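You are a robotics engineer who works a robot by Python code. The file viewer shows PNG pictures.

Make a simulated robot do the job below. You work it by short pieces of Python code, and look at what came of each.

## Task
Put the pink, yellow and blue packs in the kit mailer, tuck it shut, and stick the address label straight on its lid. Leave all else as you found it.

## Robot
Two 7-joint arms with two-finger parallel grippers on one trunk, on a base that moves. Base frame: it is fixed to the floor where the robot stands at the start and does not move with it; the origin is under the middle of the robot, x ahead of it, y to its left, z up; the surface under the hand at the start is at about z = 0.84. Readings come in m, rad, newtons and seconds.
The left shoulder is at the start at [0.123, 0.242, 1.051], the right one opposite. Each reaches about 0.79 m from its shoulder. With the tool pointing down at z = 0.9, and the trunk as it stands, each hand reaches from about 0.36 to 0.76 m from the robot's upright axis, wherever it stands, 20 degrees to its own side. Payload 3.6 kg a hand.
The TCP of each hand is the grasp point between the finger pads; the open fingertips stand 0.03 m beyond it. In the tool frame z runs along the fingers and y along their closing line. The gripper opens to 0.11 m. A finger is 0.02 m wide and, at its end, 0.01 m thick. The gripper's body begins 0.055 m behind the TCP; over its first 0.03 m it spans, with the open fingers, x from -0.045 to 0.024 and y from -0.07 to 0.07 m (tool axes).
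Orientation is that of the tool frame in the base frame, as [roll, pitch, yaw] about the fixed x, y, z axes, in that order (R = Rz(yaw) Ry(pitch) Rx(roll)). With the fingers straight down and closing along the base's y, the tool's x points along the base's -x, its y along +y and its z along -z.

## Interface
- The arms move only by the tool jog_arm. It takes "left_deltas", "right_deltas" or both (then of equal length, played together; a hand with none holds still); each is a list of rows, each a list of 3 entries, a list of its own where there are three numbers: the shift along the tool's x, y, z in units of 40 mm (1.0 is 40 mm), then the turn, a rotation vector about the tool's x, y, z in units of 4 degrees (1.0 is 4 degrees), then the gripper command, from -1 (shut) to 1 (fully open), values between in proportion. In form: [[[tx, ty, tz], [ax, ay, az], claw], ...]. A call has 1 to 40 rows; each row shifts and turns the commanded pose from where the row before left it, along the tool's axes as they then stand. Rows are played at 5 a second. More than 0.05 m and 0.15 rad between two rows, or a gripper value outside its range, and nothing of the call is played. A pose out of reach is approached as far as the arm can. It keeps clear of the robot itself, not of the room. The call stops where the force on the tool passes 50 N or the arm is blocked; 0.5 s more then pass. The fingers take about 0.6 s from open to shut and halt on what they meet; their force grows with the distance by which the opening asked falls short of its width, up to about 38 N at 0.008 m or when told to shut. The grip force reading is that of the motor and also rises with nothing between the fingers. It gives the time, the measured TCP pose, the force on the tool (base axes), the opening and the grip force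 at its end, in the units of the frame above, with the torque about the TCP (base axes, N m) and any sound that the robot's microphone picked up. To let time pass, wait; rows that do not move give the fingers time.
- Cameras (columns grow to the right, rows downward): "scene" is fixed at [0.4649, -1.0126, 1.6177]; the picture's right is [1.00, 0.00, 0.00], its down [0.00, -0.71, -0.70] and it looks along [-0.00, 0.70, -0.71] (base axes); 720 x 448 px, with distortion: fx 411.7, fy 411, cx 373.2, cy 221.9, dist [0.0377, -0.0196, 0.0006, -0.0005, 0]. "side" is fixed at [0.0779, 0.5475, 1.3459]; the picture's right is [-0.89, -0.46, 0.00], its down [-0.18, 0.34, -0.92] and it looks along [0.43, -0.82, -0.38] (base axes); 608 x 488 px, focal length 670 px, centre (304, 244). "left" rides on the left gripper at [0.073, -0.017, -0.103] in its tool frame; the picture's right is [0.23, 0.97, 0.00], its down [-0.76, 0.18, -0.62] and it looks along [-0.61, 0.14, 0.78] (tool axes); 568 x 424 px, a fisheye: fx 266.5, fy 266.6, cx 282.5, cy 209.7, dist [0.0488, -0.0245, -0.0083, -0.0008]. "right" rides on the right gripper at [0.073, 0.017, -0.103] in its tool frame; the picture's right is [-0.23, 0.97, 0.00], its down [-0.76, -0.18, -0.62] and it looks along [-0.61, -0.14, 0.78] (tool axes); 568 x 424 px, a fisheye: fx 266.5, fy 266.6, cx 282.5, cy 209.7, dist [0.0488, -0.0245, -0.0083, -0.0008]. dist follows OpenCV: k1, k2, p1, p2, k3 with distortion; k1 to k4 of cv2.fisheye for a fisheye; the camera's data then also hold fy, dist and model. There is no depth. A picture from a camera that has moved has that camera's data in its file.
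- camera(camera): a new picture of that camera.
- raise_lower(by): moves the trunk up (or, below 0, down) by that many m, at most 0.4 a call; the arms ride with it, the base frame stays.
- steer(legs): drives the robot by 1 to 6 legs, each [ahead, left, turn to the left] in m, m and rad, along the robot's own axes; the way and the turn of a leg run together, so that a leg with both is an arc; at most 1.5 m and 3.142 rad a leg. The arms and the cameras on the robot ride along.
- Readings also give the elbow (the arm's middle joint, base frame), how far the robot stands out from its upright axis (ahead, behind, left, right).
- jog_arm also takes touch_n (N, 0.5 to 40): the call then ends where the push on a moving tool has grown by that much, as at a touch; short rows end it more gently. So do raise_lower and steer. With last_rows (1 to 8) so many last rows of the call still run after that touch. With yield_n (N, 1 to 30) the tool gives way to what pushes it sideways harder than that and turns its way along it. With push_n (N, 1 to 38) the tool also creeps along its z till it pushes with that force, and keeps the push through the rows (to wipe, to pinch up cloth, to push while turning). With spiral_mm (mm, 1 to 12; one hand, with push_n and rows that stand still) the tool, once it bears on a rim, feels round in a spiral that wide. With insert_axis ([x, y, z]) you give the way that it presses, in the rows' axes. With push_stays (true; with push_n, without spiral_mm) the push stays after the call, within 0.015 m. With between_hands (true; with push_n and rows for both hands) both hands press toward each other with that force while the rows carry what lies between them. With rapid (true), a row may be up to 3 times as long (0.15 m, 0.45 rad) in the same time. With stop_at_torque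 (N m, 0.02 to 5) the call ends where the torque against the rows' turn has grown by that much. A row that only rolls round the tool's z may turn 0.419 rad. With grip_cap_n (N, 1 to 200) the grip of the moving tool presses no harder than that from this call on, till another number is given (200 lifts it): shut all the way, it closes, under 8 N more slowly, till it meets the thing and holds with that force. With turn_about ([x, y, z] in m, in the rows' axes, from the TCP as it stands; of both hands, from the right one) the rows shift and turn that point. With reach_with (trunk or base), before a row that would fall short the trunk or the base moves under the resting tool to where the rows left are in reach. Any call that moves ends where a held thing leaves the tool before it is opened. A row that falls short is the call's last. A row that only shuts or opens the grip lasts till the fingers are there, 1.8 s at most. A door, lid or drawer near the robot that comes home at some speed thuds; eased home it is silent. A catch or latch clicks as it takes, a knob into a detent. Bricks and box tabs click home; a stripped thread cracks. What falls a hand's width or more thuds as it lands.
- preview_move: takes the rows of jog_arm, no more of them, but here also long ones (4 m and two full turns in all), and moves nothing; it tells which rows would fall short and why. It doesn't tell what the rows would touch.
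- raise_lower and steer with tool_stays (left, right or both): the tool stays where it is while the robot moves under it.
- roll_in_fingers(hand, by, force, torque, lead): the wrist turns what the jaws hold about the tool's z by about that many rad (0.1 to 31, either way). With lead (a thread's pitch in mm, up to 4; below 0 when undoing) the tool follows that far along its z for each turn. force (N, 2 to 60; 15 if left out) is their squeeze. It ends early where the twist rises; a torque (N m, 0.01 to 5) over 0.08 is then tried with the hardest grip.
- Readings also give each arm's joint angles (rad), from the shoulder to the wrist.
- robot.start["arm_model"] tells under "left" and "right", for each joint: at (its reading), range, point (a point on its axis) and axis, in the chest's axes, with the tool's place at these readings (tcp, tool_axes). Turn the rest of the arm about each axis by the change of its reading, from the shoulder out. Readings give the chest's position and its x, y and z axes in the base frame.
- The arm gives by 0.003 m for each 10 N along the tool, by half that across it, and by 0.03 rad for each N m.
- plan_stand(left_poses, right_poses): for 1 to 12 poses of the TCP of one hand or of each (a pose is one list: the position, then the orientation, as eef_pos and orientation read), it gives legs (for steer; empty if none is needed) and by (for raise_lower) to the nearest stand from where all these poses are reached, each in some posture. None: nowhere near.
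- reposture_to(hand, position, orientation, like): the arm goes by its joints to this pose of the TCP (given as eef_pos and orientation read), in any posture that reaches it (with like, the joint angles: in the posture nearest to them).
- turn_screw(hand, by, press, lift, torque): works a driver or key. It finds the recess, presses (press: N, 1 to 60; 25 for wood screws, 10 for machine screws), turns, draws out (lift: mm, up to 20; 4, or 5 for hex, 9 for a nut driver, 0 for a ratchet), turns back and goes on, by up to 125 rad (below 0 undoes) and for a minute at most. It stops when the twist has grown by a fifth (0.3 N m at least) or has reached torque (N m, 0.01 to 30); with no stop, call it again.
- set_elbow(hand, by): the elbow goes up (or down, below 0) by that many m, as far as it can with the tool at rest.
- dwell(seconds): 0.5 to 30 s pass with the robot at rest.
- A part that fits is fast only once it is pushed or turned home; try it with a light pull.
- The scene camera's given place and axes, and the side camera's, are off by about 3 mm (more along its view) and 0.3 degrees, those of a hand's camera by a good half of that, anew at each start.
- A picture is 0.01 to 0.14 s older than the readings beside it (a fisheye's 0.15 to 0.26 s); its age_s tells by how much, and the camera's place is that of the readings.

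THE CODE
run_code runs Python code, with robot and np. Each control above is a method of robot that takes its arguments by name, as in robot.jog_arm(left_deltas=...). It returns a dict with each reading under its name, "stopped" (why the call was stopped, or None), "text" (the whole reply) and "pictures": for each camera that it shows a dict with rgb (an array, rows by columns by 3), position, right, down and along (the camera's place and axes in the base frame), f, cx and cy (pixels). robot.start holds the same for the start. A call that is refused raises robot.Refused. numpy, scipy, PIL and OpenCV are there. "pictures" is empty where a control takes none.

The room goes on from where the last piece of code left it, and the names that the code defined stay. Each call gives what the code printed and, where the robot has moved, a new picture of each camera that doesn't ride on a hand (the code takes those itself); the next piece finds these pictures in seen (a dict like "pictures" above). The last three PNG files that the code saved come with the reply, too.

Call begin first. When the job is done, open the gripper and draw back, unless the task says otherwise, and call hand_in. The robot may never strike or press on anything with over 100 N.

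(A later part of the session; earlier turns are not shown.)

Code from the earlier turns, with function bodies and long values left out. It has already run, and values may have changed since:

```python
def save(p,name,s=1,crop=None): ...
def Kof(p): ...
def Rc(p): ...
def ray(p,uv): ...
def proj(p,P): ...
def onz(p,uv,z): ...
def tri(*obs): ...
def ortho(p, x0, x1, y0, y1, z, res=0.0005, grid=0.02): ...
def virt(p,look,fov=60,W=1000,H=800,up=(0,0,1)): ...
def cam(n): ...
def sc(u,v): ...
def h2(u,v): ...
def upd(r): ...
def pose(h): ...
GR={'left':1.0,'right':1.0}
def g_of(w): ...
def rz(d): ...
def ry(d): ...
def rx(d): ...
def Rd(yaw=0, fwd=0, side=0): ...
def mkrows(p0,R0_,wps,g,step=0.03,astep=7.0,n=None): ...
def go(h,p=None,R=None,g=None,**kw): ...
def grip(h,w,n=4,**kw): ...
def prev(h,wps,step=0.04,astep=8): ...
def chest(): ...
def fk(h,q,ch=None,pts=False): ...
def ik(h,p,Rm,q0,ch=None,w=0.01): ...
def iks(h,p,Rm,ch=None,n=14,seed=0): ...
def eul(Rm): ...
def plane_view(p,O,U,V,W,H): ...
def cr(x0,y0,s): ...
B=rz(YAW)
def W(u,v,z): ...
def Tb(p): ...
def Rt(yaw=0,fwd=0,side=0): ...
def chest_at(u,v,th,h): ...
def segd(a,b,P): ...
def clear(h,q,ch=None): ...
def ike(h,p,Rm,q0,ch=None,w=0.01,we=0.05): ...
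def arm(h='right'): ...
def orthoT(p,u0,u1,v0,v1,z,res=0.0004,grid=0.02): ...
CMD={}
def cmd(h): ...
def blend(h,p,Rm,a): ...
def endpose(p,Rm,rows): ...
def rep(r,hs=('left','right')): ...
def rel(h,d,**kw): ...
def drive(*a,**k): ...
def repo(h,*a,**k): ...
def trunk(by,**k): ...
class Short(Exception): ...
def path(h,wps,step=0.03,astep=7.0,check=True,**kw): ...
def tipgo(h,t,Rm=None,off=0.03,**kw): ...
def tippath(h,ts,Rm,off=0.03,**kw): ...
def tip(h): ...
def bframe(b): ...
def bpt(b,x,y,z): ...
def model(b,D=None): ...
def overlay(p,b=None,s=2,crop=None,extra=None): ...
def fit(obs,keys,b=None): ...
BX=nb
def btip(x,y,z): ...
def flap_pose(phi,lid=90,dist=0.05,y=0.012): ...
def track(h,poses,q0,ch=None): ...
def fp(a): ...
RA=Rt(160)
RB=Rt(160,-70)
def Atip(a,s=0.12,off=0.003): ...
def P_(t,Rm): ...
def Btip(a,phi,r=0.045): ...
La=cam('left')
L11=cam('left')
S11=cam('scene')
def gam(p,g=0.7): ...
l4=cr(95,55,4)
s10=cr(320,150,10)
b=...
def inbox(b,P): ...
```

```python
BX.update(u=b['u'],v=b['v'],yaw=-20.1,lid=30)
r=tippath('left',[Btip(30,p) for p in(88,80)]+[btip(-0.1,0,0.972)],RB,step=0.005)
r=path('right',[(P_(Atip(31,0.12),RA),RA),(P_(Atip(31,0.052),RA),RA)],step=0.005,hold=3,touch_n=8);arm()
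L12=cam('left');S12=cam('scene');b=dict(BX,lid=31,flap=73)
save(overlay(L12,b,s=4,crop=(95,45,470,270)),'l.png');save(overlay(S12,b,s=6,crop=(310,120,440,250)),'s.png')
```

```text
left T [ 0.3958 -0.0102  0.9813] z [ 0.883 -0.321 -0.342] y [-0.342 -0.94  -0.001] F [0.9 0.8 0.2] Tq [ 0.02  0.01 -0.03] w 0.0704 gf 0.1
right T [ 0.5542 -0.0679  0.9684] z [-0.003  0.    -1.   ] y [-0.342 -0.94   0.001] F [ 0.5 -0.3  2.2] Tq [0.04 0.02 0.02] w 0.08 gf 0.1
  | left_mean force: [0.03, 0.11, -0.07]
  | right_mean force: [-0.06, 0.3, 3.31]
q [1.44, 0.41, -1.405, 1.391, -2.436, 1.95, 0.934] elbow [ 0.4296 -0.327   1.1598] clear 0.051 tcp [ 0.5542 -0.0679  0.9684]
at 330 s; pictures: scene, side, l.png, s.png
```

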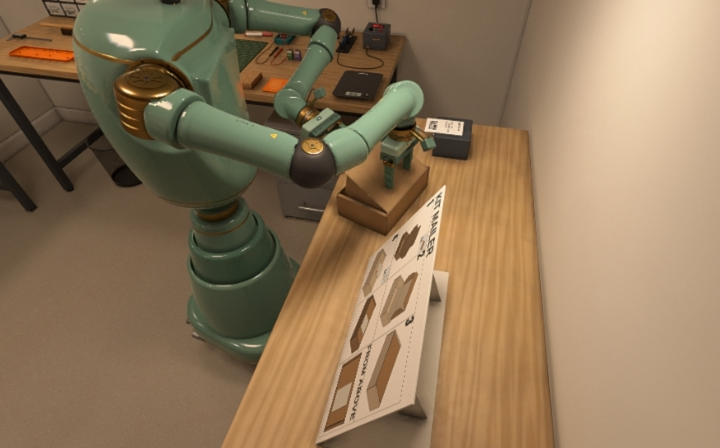

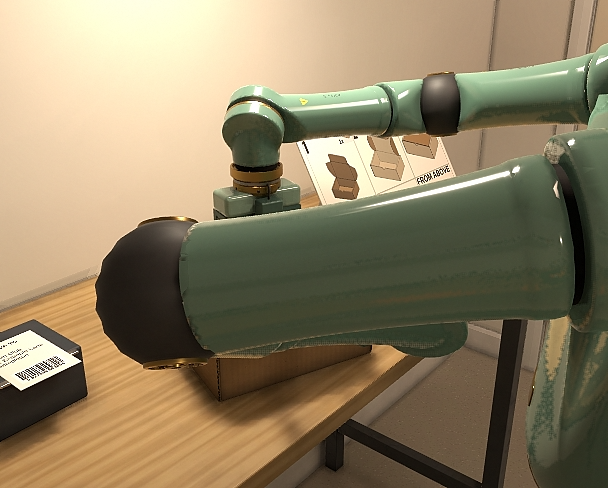

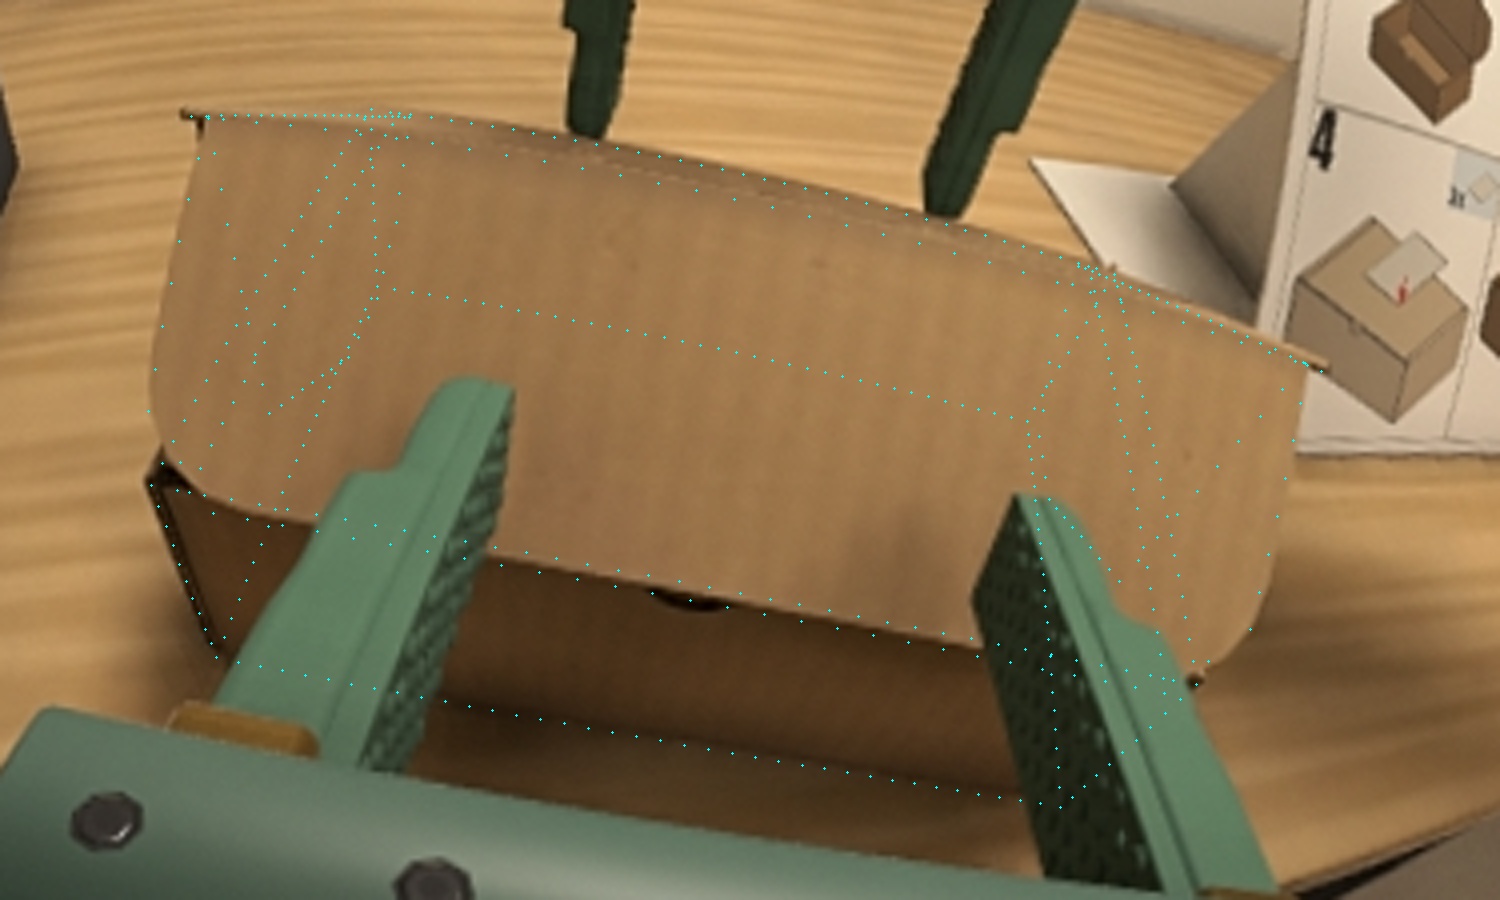

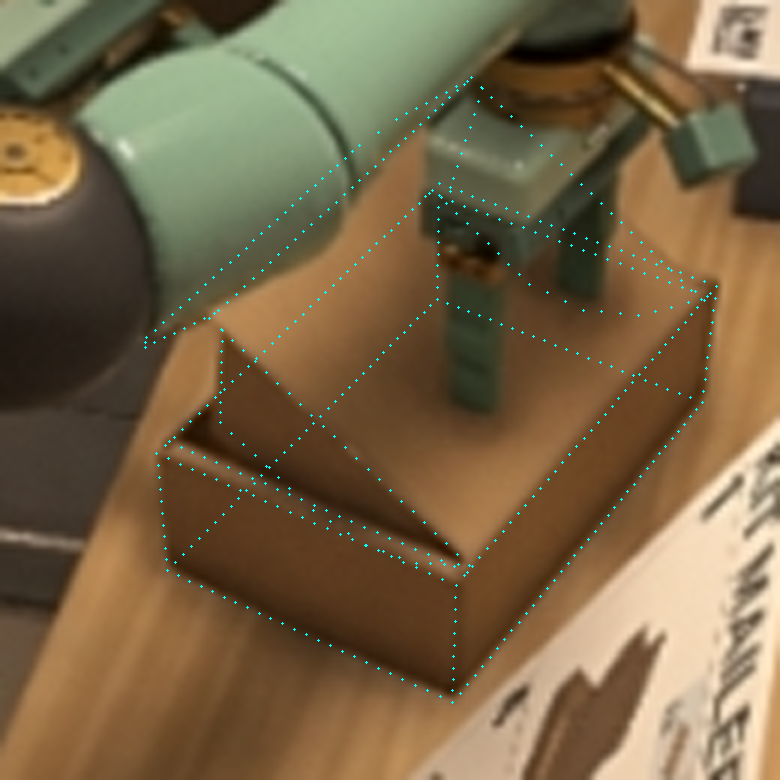

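```python
r=tippath('left',[Btip(31,p,0.05) for p in(73,82,90,98,106,111)],RB,step=0.004,hold=3,touch_n=8)
L13=cam('left');S13=cam('scene');b=dict(BX,lid=31,flap=109)
save(overlay(dict(L13,rgb=gam(L13)),b,s=4,crop=(85,45,470,270)),'l.png');save(overlay(dict(S13,rgb=gam(S13)),b,s=10,crop=(320,150,420,245)),'s.png')
```

```text
left T [ 0.4321 -0.0241  0.9569] z [ 0.884 -0.321 -0.341] y [-0.342 -0.94  -0.   ] F [-4.8  2.4  1.6] Tq [ 0.   -0.02  0.  ] w 0.0703 gf 0.0
  | left_mean force: [-3.95, 2.77, 0.66]
  | right_mean force: [2.5, -2.29, 2.16]
at 333 s; pictures: scene, side, l.png, s.png
```

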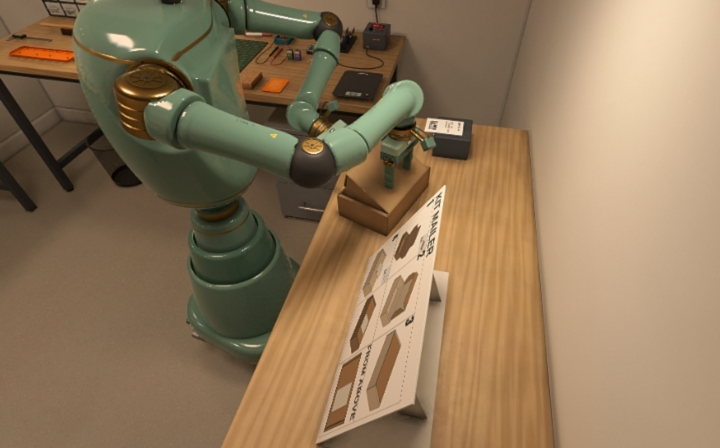

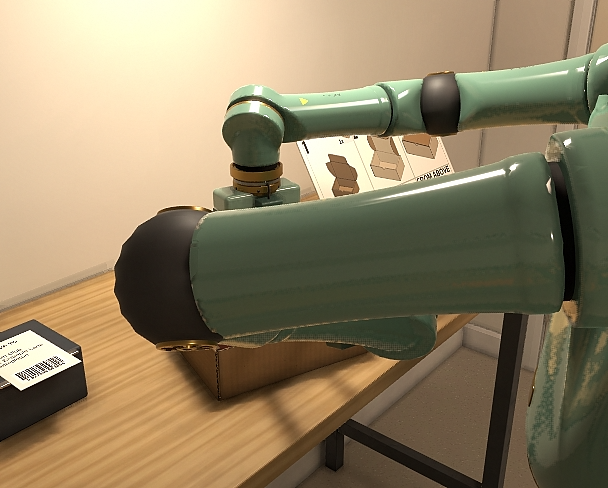

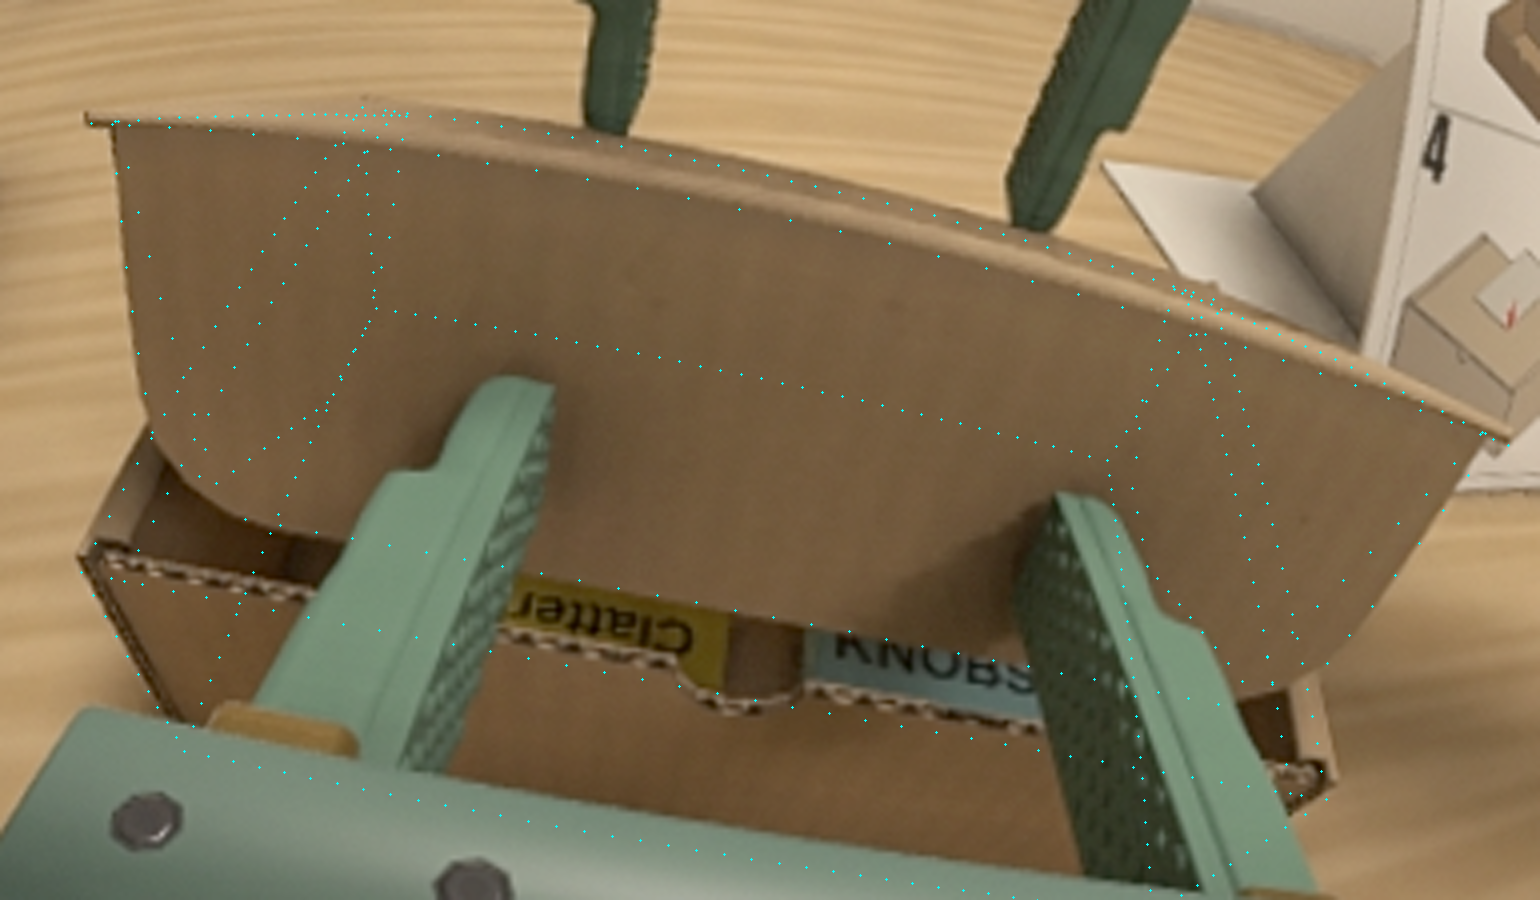

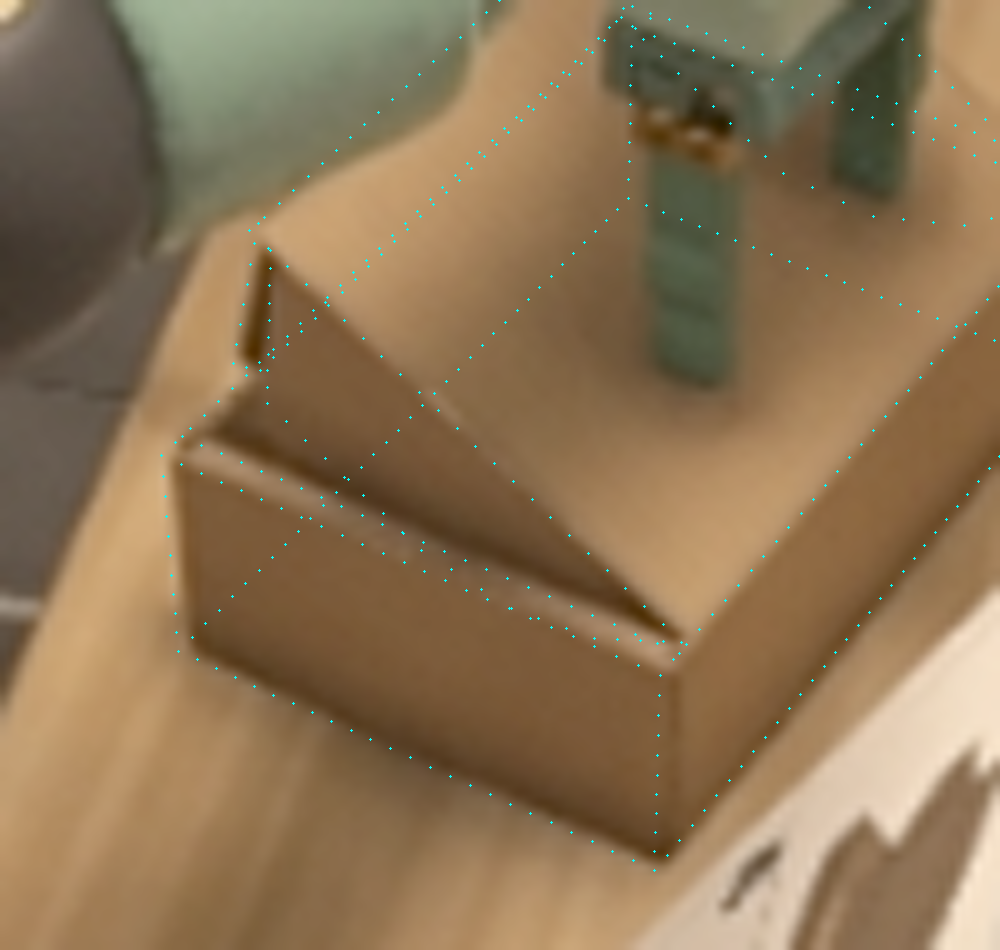

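```python
def both(wl,wr,n=1,hold=0,**kw):
    pl,Rl=cmd('left');pr,Rr=cmd('right')
    rl,gl=mkrows(pl,Rl,wl,GR['left'],n=n);rr,gr=mkrows(pr,Rr,wr,GR['right'],n=n);GR['left']=gl;GR['right']=gr
    rl+=[[[0,0,0],[0,0,0],gl]]*hold;rr+=[[[0,0,0],[0,0,0],gr]]*hold
    r=upd(robot.jog_arm(left_deltas=rl,right_deltas=rr,**kw))
    for h,p,Rm,rows in(('left',pl,Rl,rl),('right',pr,Rr,rr)):
        if r.get('stopped'): CMD.pop(h,None)
        else: blend(h,*endpose(p,Rm,rows),0.2)
    rep(r);return r
o=bpt(BX,0.002,0,0);BX.update(u=o[0],v=o[1])
As=[30,28.5,27,25.5,24,23]
r=both([(P_(Btip(a,108,0.05-(31-a)*0.0004),RB),RB) for a in As],[(P_(Atip(a,0.054),RA),RA) for a in As],n=2,hold=3,touch_n=10)
L14=cam('left');S14=cam('scene');b=dict(BX,lid=23,flap=107)
save(overlay(dict(L14,rgb=gam(L14)),b,s=4,crop=(85,45,470,270)),'l.png');save(overlay(dict(S14,rgb=gam(S14)),b,s=10,crop=(320,150,420,245)),'s.png')
```

```text
left T [ 0.4298 -0.0221  0.943 ] z [ 0.886 -0.321 -0.335] y [-0.342 -0.94  -0.002] F [-5.1  0.   4.8] Tq [ 0.01 -0.13  0.02] w 0.0703 gf 0.0
right T [ 0.5524 -0.0663  0.9681] z [ 0.004 -0.005 -1.   ] y [-0.344 -0.939  0.004] F [ 6.  -0.3  6.7] Tq [-0.02 -0.06 -0.05] w 0.08 gf 0.1
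  | left_mean force: [-4.5, 2.47, 4.38]
  | right_mean force: [5.93, -1.27, 7.77]
at 337 s; pictures: scene, side, l.png, s.png
```

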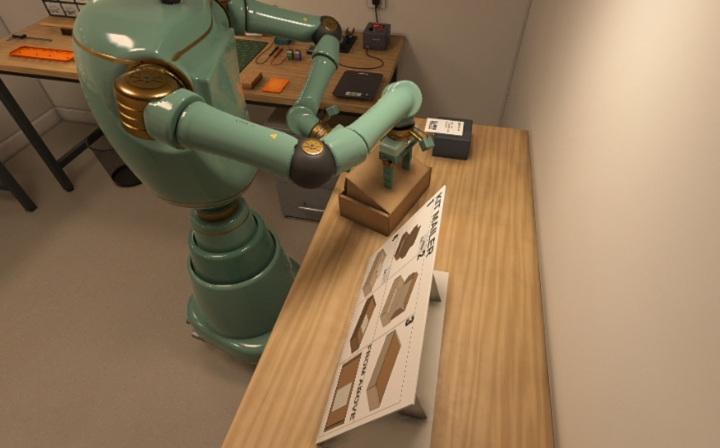

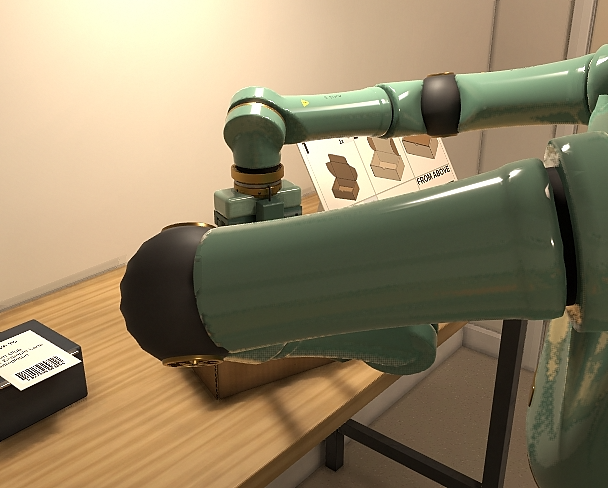

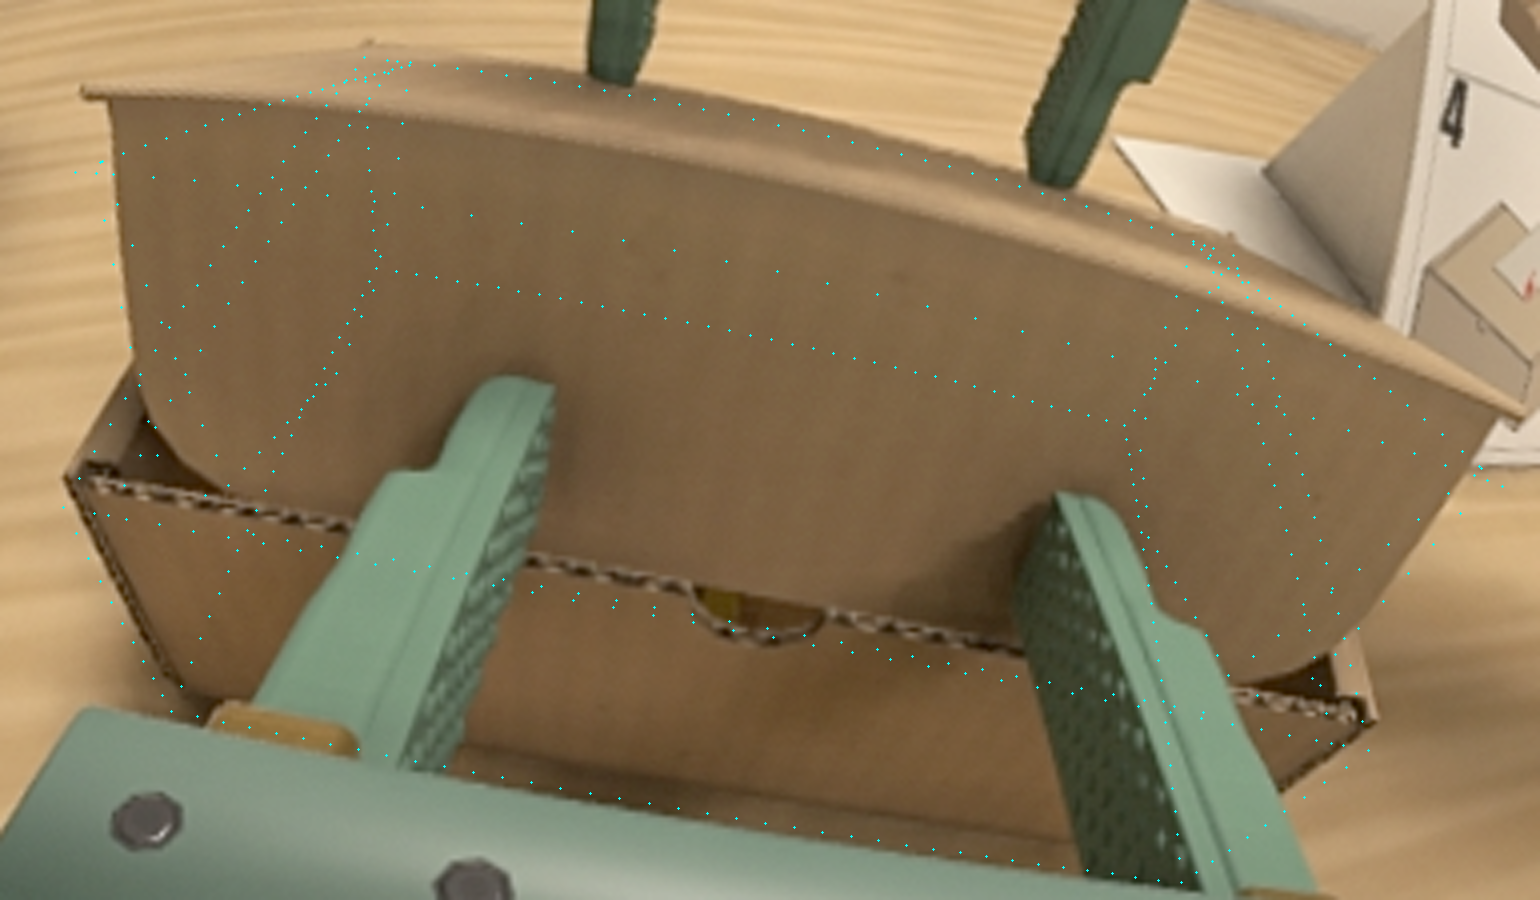

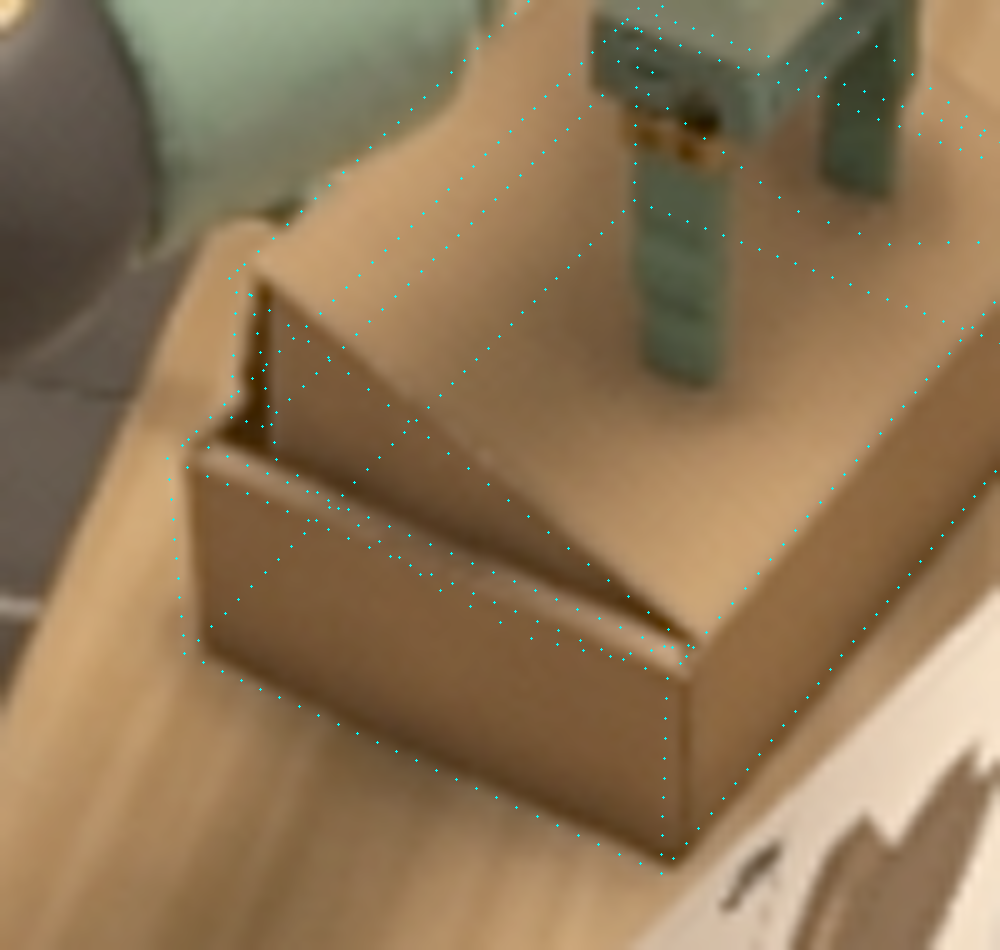

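```python
l4=cr(85,45,4)
b=fit([(L14,'FLt',l4(66,478)),(L14,'FRt',l4(1380,722)),(L14,'lidL',l4(84,93)),(L14,'lidR',l4(1524,416)),(L14,'fc',l4(760,597)),(S14,'BRb',s10(672,864)),(S14,'BRt',s10(692,672)),(S14,'FRt',s10(185,456))],['u','v','yaw','lid','flap'],dict(BX,lid=26,flap=103))
print(inbox(b,model(b)['fc']),inbox(b,model(b)['lidc']),'Btip',inbox(b,tip('left')),'Atip',inbox(b,tip('right')))
b0=fit([(L13,'FLt',l4(78,556)),(L13,'FRt',l4(1338,783)),(L13,'lidL',l4(88,120)),(L13,'lidR',l4(1510,438)),(L13,'fc',l4(770,617)),(S13,'BRb',s10(662,860)),(S13,'BRt',s10(680,665)),(S13,'FRt',s10(175,455))],['u','v','yaw','lid','flap'],dict(BX,lid=30,flap=108))
print(inbox(b0,model(b0)['fc']),inbox(b0,model(b0)['lidc']))
save(gam(L14,0.6),'l.png',10,(210,165,350,225));save(gam(L13,0.6),'l0.png',10,(210,175,350,235))
```

```text
{'u': 0.5214, 'v': -0.0548, 'yaw': -19.7604, 'lid': 26.5492, 'flap': 103.1473, 'wl': 99, 'wr': 100} [4.  4.5 1.  1.7 0.5 1.4 1.3 0.9]
[-0.0724  0.      0.0716] [-0.0571  0.      0.1358] Btip [-0.069  -0.0003  0.0929] Atip [ 0.0332 -0.0004  0.0981]
{'u': 0.517, 'v': -0.0539, 'yaw': -19.4164, 'lid': 31.0845, 'flap': 107.1037, 'wl': 99, 'wr': 100} [4.9 2.8 1.9 1.4 2.6 1.2 1.5 1. ]
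[-0.0675  0.      0.0818] [-0.0515 -0.      0.1459]
at 337 s; pictures: l.png, l0.png
```

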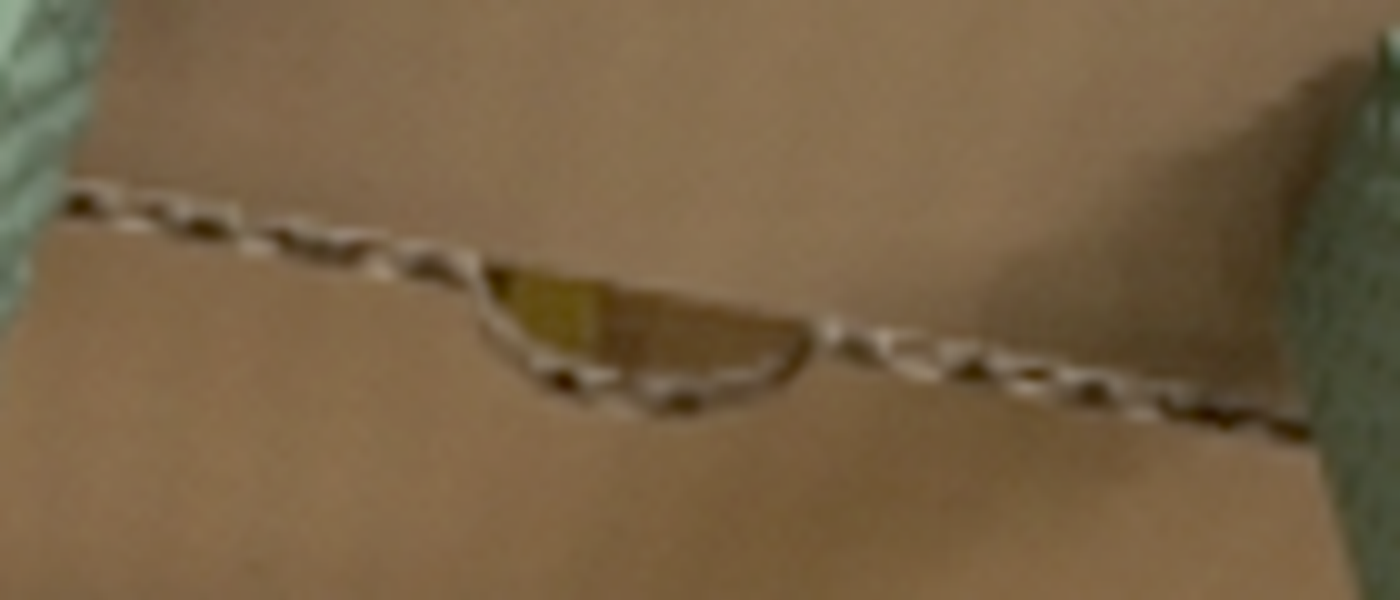

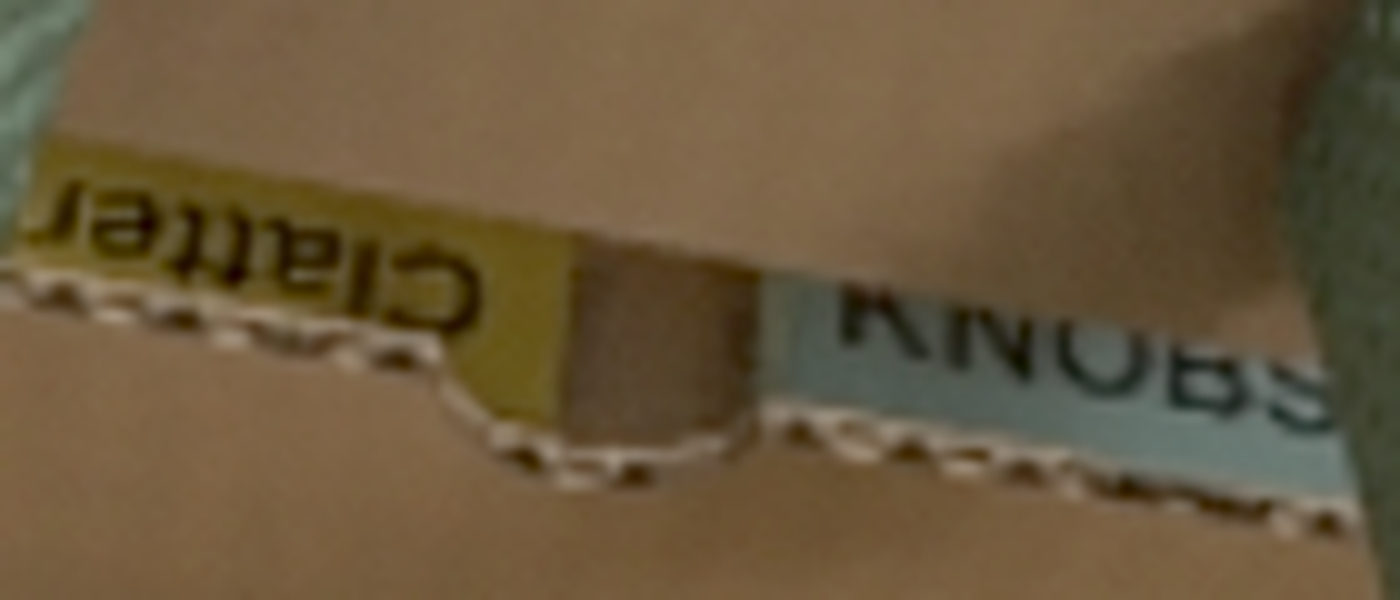

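```python
BX.update(u=b['u'],v=b['v'],yaw=-19.9)
xb=rz(BX['yaw'])@np.array([1,0,0])
def mf(r,h): 
    return (rz(BX['yaw']).T@Tb(r[h+'_mean force'])).round(1)
for i in range(4):
    r=rel('left',xb*0.0012+np.array([0,0,0.0002]),hold=3,alpha=0,quiet=True,check=False)
    print(i,mf(r,'left'),mf(r,'right'),inbox(BX,tip('left')),inbox(BX,tip('right')),[l for l in r['text'].split('\n') if 'sound' in l or 'heard' in l])
    if mf(r,'right')[2]+mf(r,'left')[2]<7: break
L15=cam('left');save(gam(L15),'l.png',4,(85,45,470,270))
```

```text
0 [-6.3  0.3  4. ] [6.  2.3 7. ] [-0.0691 -0.0005  0.0929] [ 0.0332 -0.0003  0.0981] []
1 [-3.8  0.3 -1.4] [3.8 1.4 6.2] [-0.0657  0.0002  0.0907] [0.0324 0.0007 0.0974] []
at 338 s; pictures: scene, side, l.png
```

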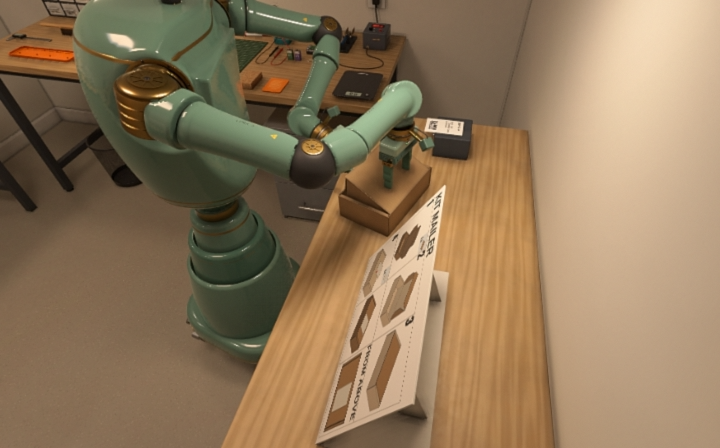

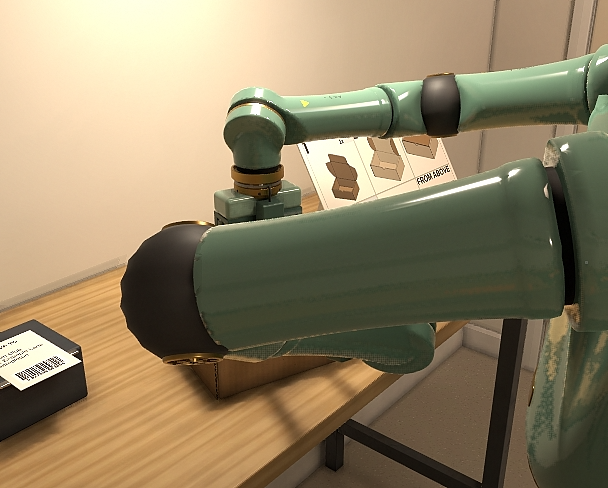

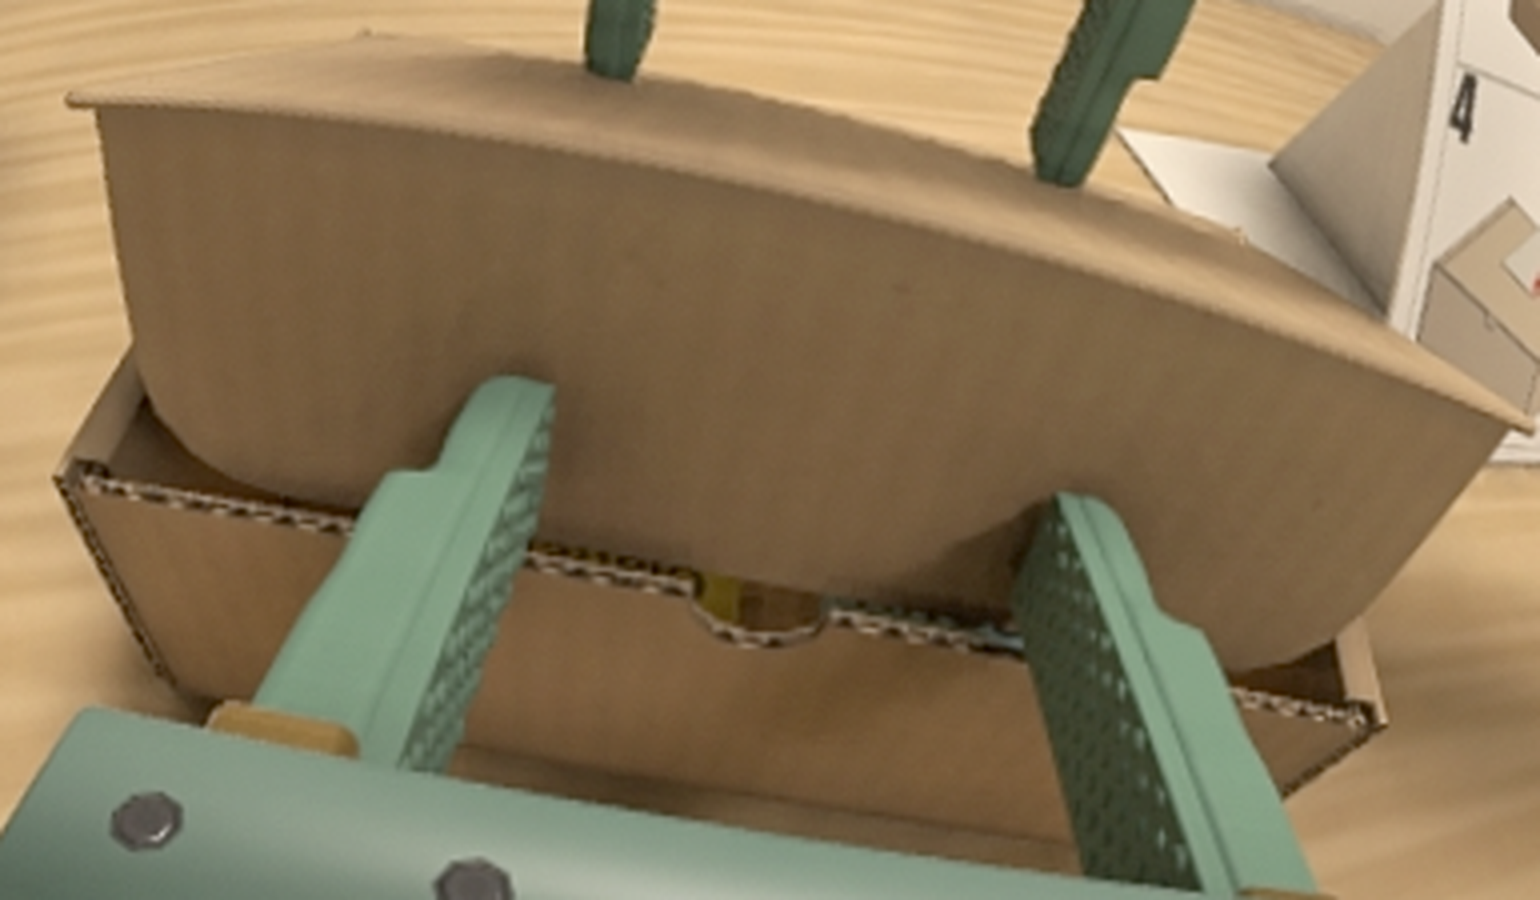

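```python
pl,_=cmd('left');pr,_=cmd('right')
r=both([(pl+B@(xb*-0.001+np.array([0,0,-0.003])),RB)],[(pr+B@(xb*-0.001+np.array([0,0,-0.003])),RA)],n=4,hold=3)
print(mf(r,'left'),mf(r,'right'),inbox(BX,tip('left')),inbox(BX,tip('right')))
La=cam('left');save(gam(La),'la.png',4,(85,45,470,270))
r=rel('left',xb*-0.005,step=0.001,hold=3,check=False)
print(mf(r,'left'),mf(r,'right'),inbox(BX,tip('left')),inbox(BX,tip('right')))
L16=cam('left');save(gam(L16),'l.png',4,(85,45,470,270))
```

```text
left T [ 0.4322 -0.0229  0.9375] z [ 0.881 -0.32  -0.348] y [-0.341 -0.94   0.001] F [-5.3  0.7 -2.4] Tq [ 0.03  0.03 -0.02] w 0.0703 gf 0.0
right T [ 0.5507 -0.0659  0.9651] z [ 0.002 -0.001 -1.   ] y [-0.344 -0.939  0.001] F [ 3.1 -2.   7.6] Tq [-0.02 -0.02 -0.04] w 0.08 gf 0.0
  | left_mean force: [-4.38, 1.75, -1.42]
  | right_mean force: [2.13, -1.94, 7.73]
[-4.6 -0.8 -1.4] [ 2.8 -0.5  7.7] [-0.0666 -0.0004  0.087 ] [ 0.0314 -0.0005  0.0951]
left T [ 0.4288 -0.0211  0.9392] z [ 0.882 -0.321 -0.345] y [-0.342 -0.94   0.   ] F [-1.   1.  -0.7] Tq [-0.04  0.01  0.01] w 0.0704 gf 0.2
  | left_mean force: [-1.61, 1.51, -1.4]
  | right_mean force: [1.43, -0.77, 6.08]
[-2.2  0.4 -1.4] [1.6 0.1 6.1] [-0.0704  0.0002  0.0889] [ 0.0318 -0.0003  0.0954]
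at 342 s; pictures: scene, side, la.png, l.png
```

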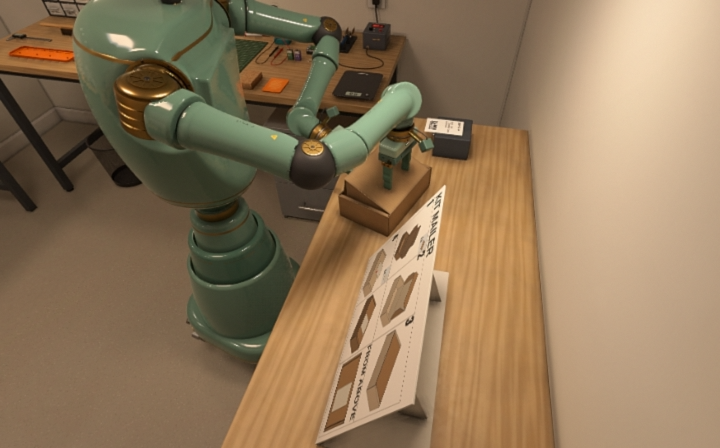

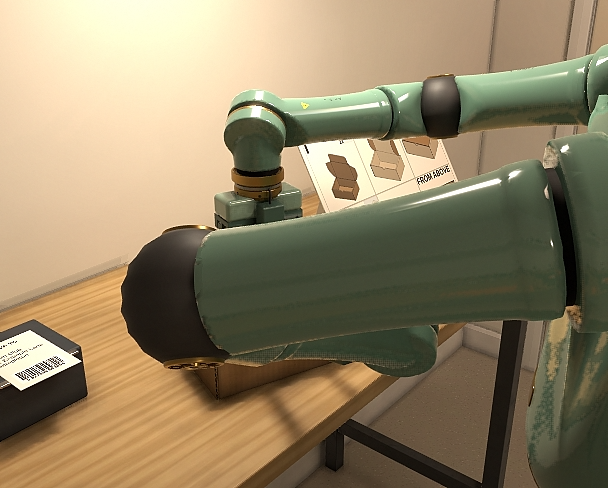

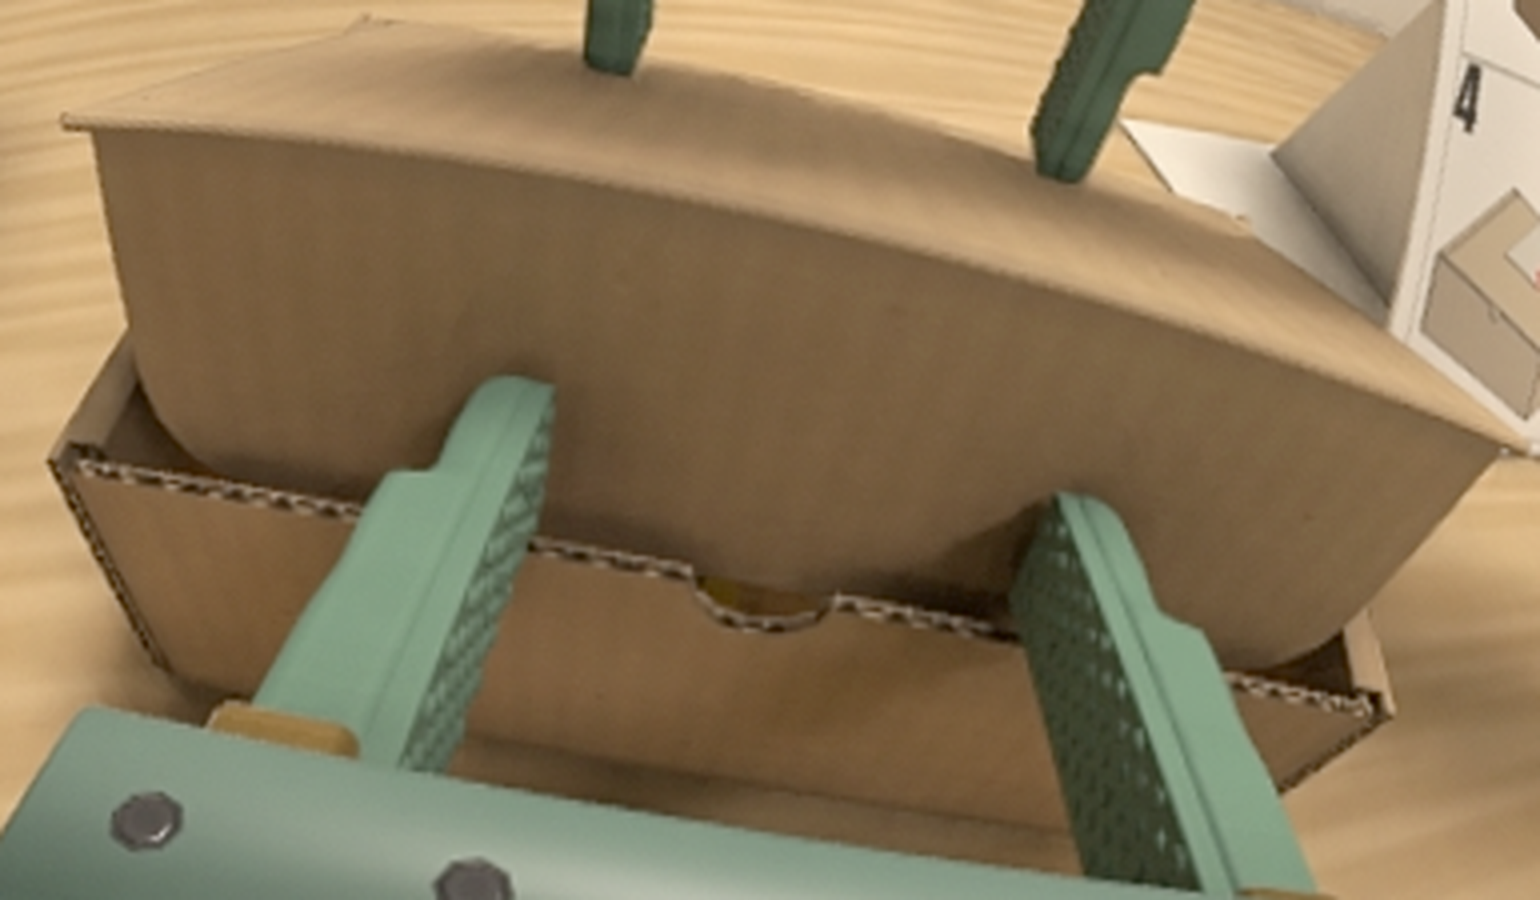

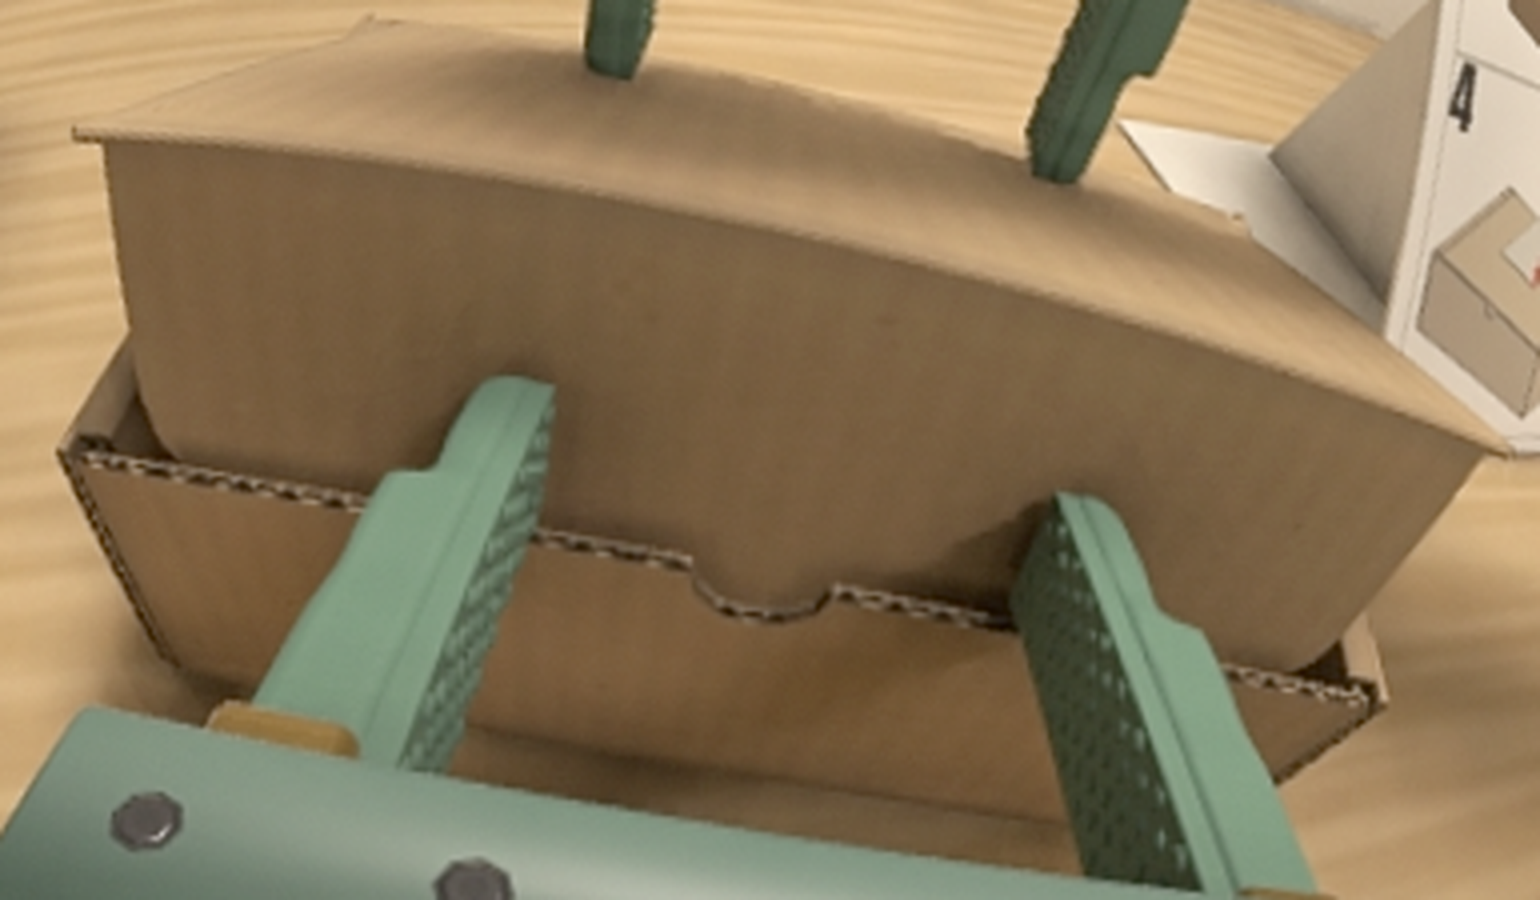

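```python
r=tippath('left',[btip(-0.085,0,0.931),btip(-0.115,0,0.945)],RB,step=0.005,hold=2);print(mf(r,'right'))
t0=inbox(BX,tip('right'));print(t0)
r=path('right',[(P_(Atip(a,0.056),RA),RA) for a in(20,16,12,8,5)],step=0.002,hold=3,touch_n=15)
print(inbox(BX,tip('right')))
L17=cam('left');S17=cam('scene');b=dict(BX,lid=6,flap=96)
save(overlay(dict(L17,rgb=gam(L17)),b,s=4,crop=(85,45,470,270)),'l.png');save(overlay(dict(S17,rgb=gam(S17)),b,s=8,crop=(320,140,440,245)),'s.png')
```

```text
left T [ 0.3874 -0.0065  0.9553] z [ 0.882 -0.321 -0.345] y [-0.342 -0.94   0.   ] F [-0.3 -0.5  0.2] Tq [-0.    0.02 -0.02] w 0.0704 gf 0.1
  | left_mean force: [-0.24, -0.17, 0.28]
  | right_mean force: [0.49, -0.07, 4.47]
[0.5 0.2 4.5]
[0.0312 0.0005 0.0932]
right T [ 0.5473 -0.0631  0.9489] z [-0.001 -0.    -1.   ] y [-0.343 -0.939  0.001] F [ 1.2 -0.5  2.5] Tq [ 0.06 -0.02 -0.07] w 0.0799 gf 0.0
  | left_mean force: [-0.07, -0.22, 0.05]
  | right_mean force: [1.18, -0.49, 3.11]
[0.0271 0.001  0.0789]
at 347 s; pictures: scene, side, l.png, s.png
```

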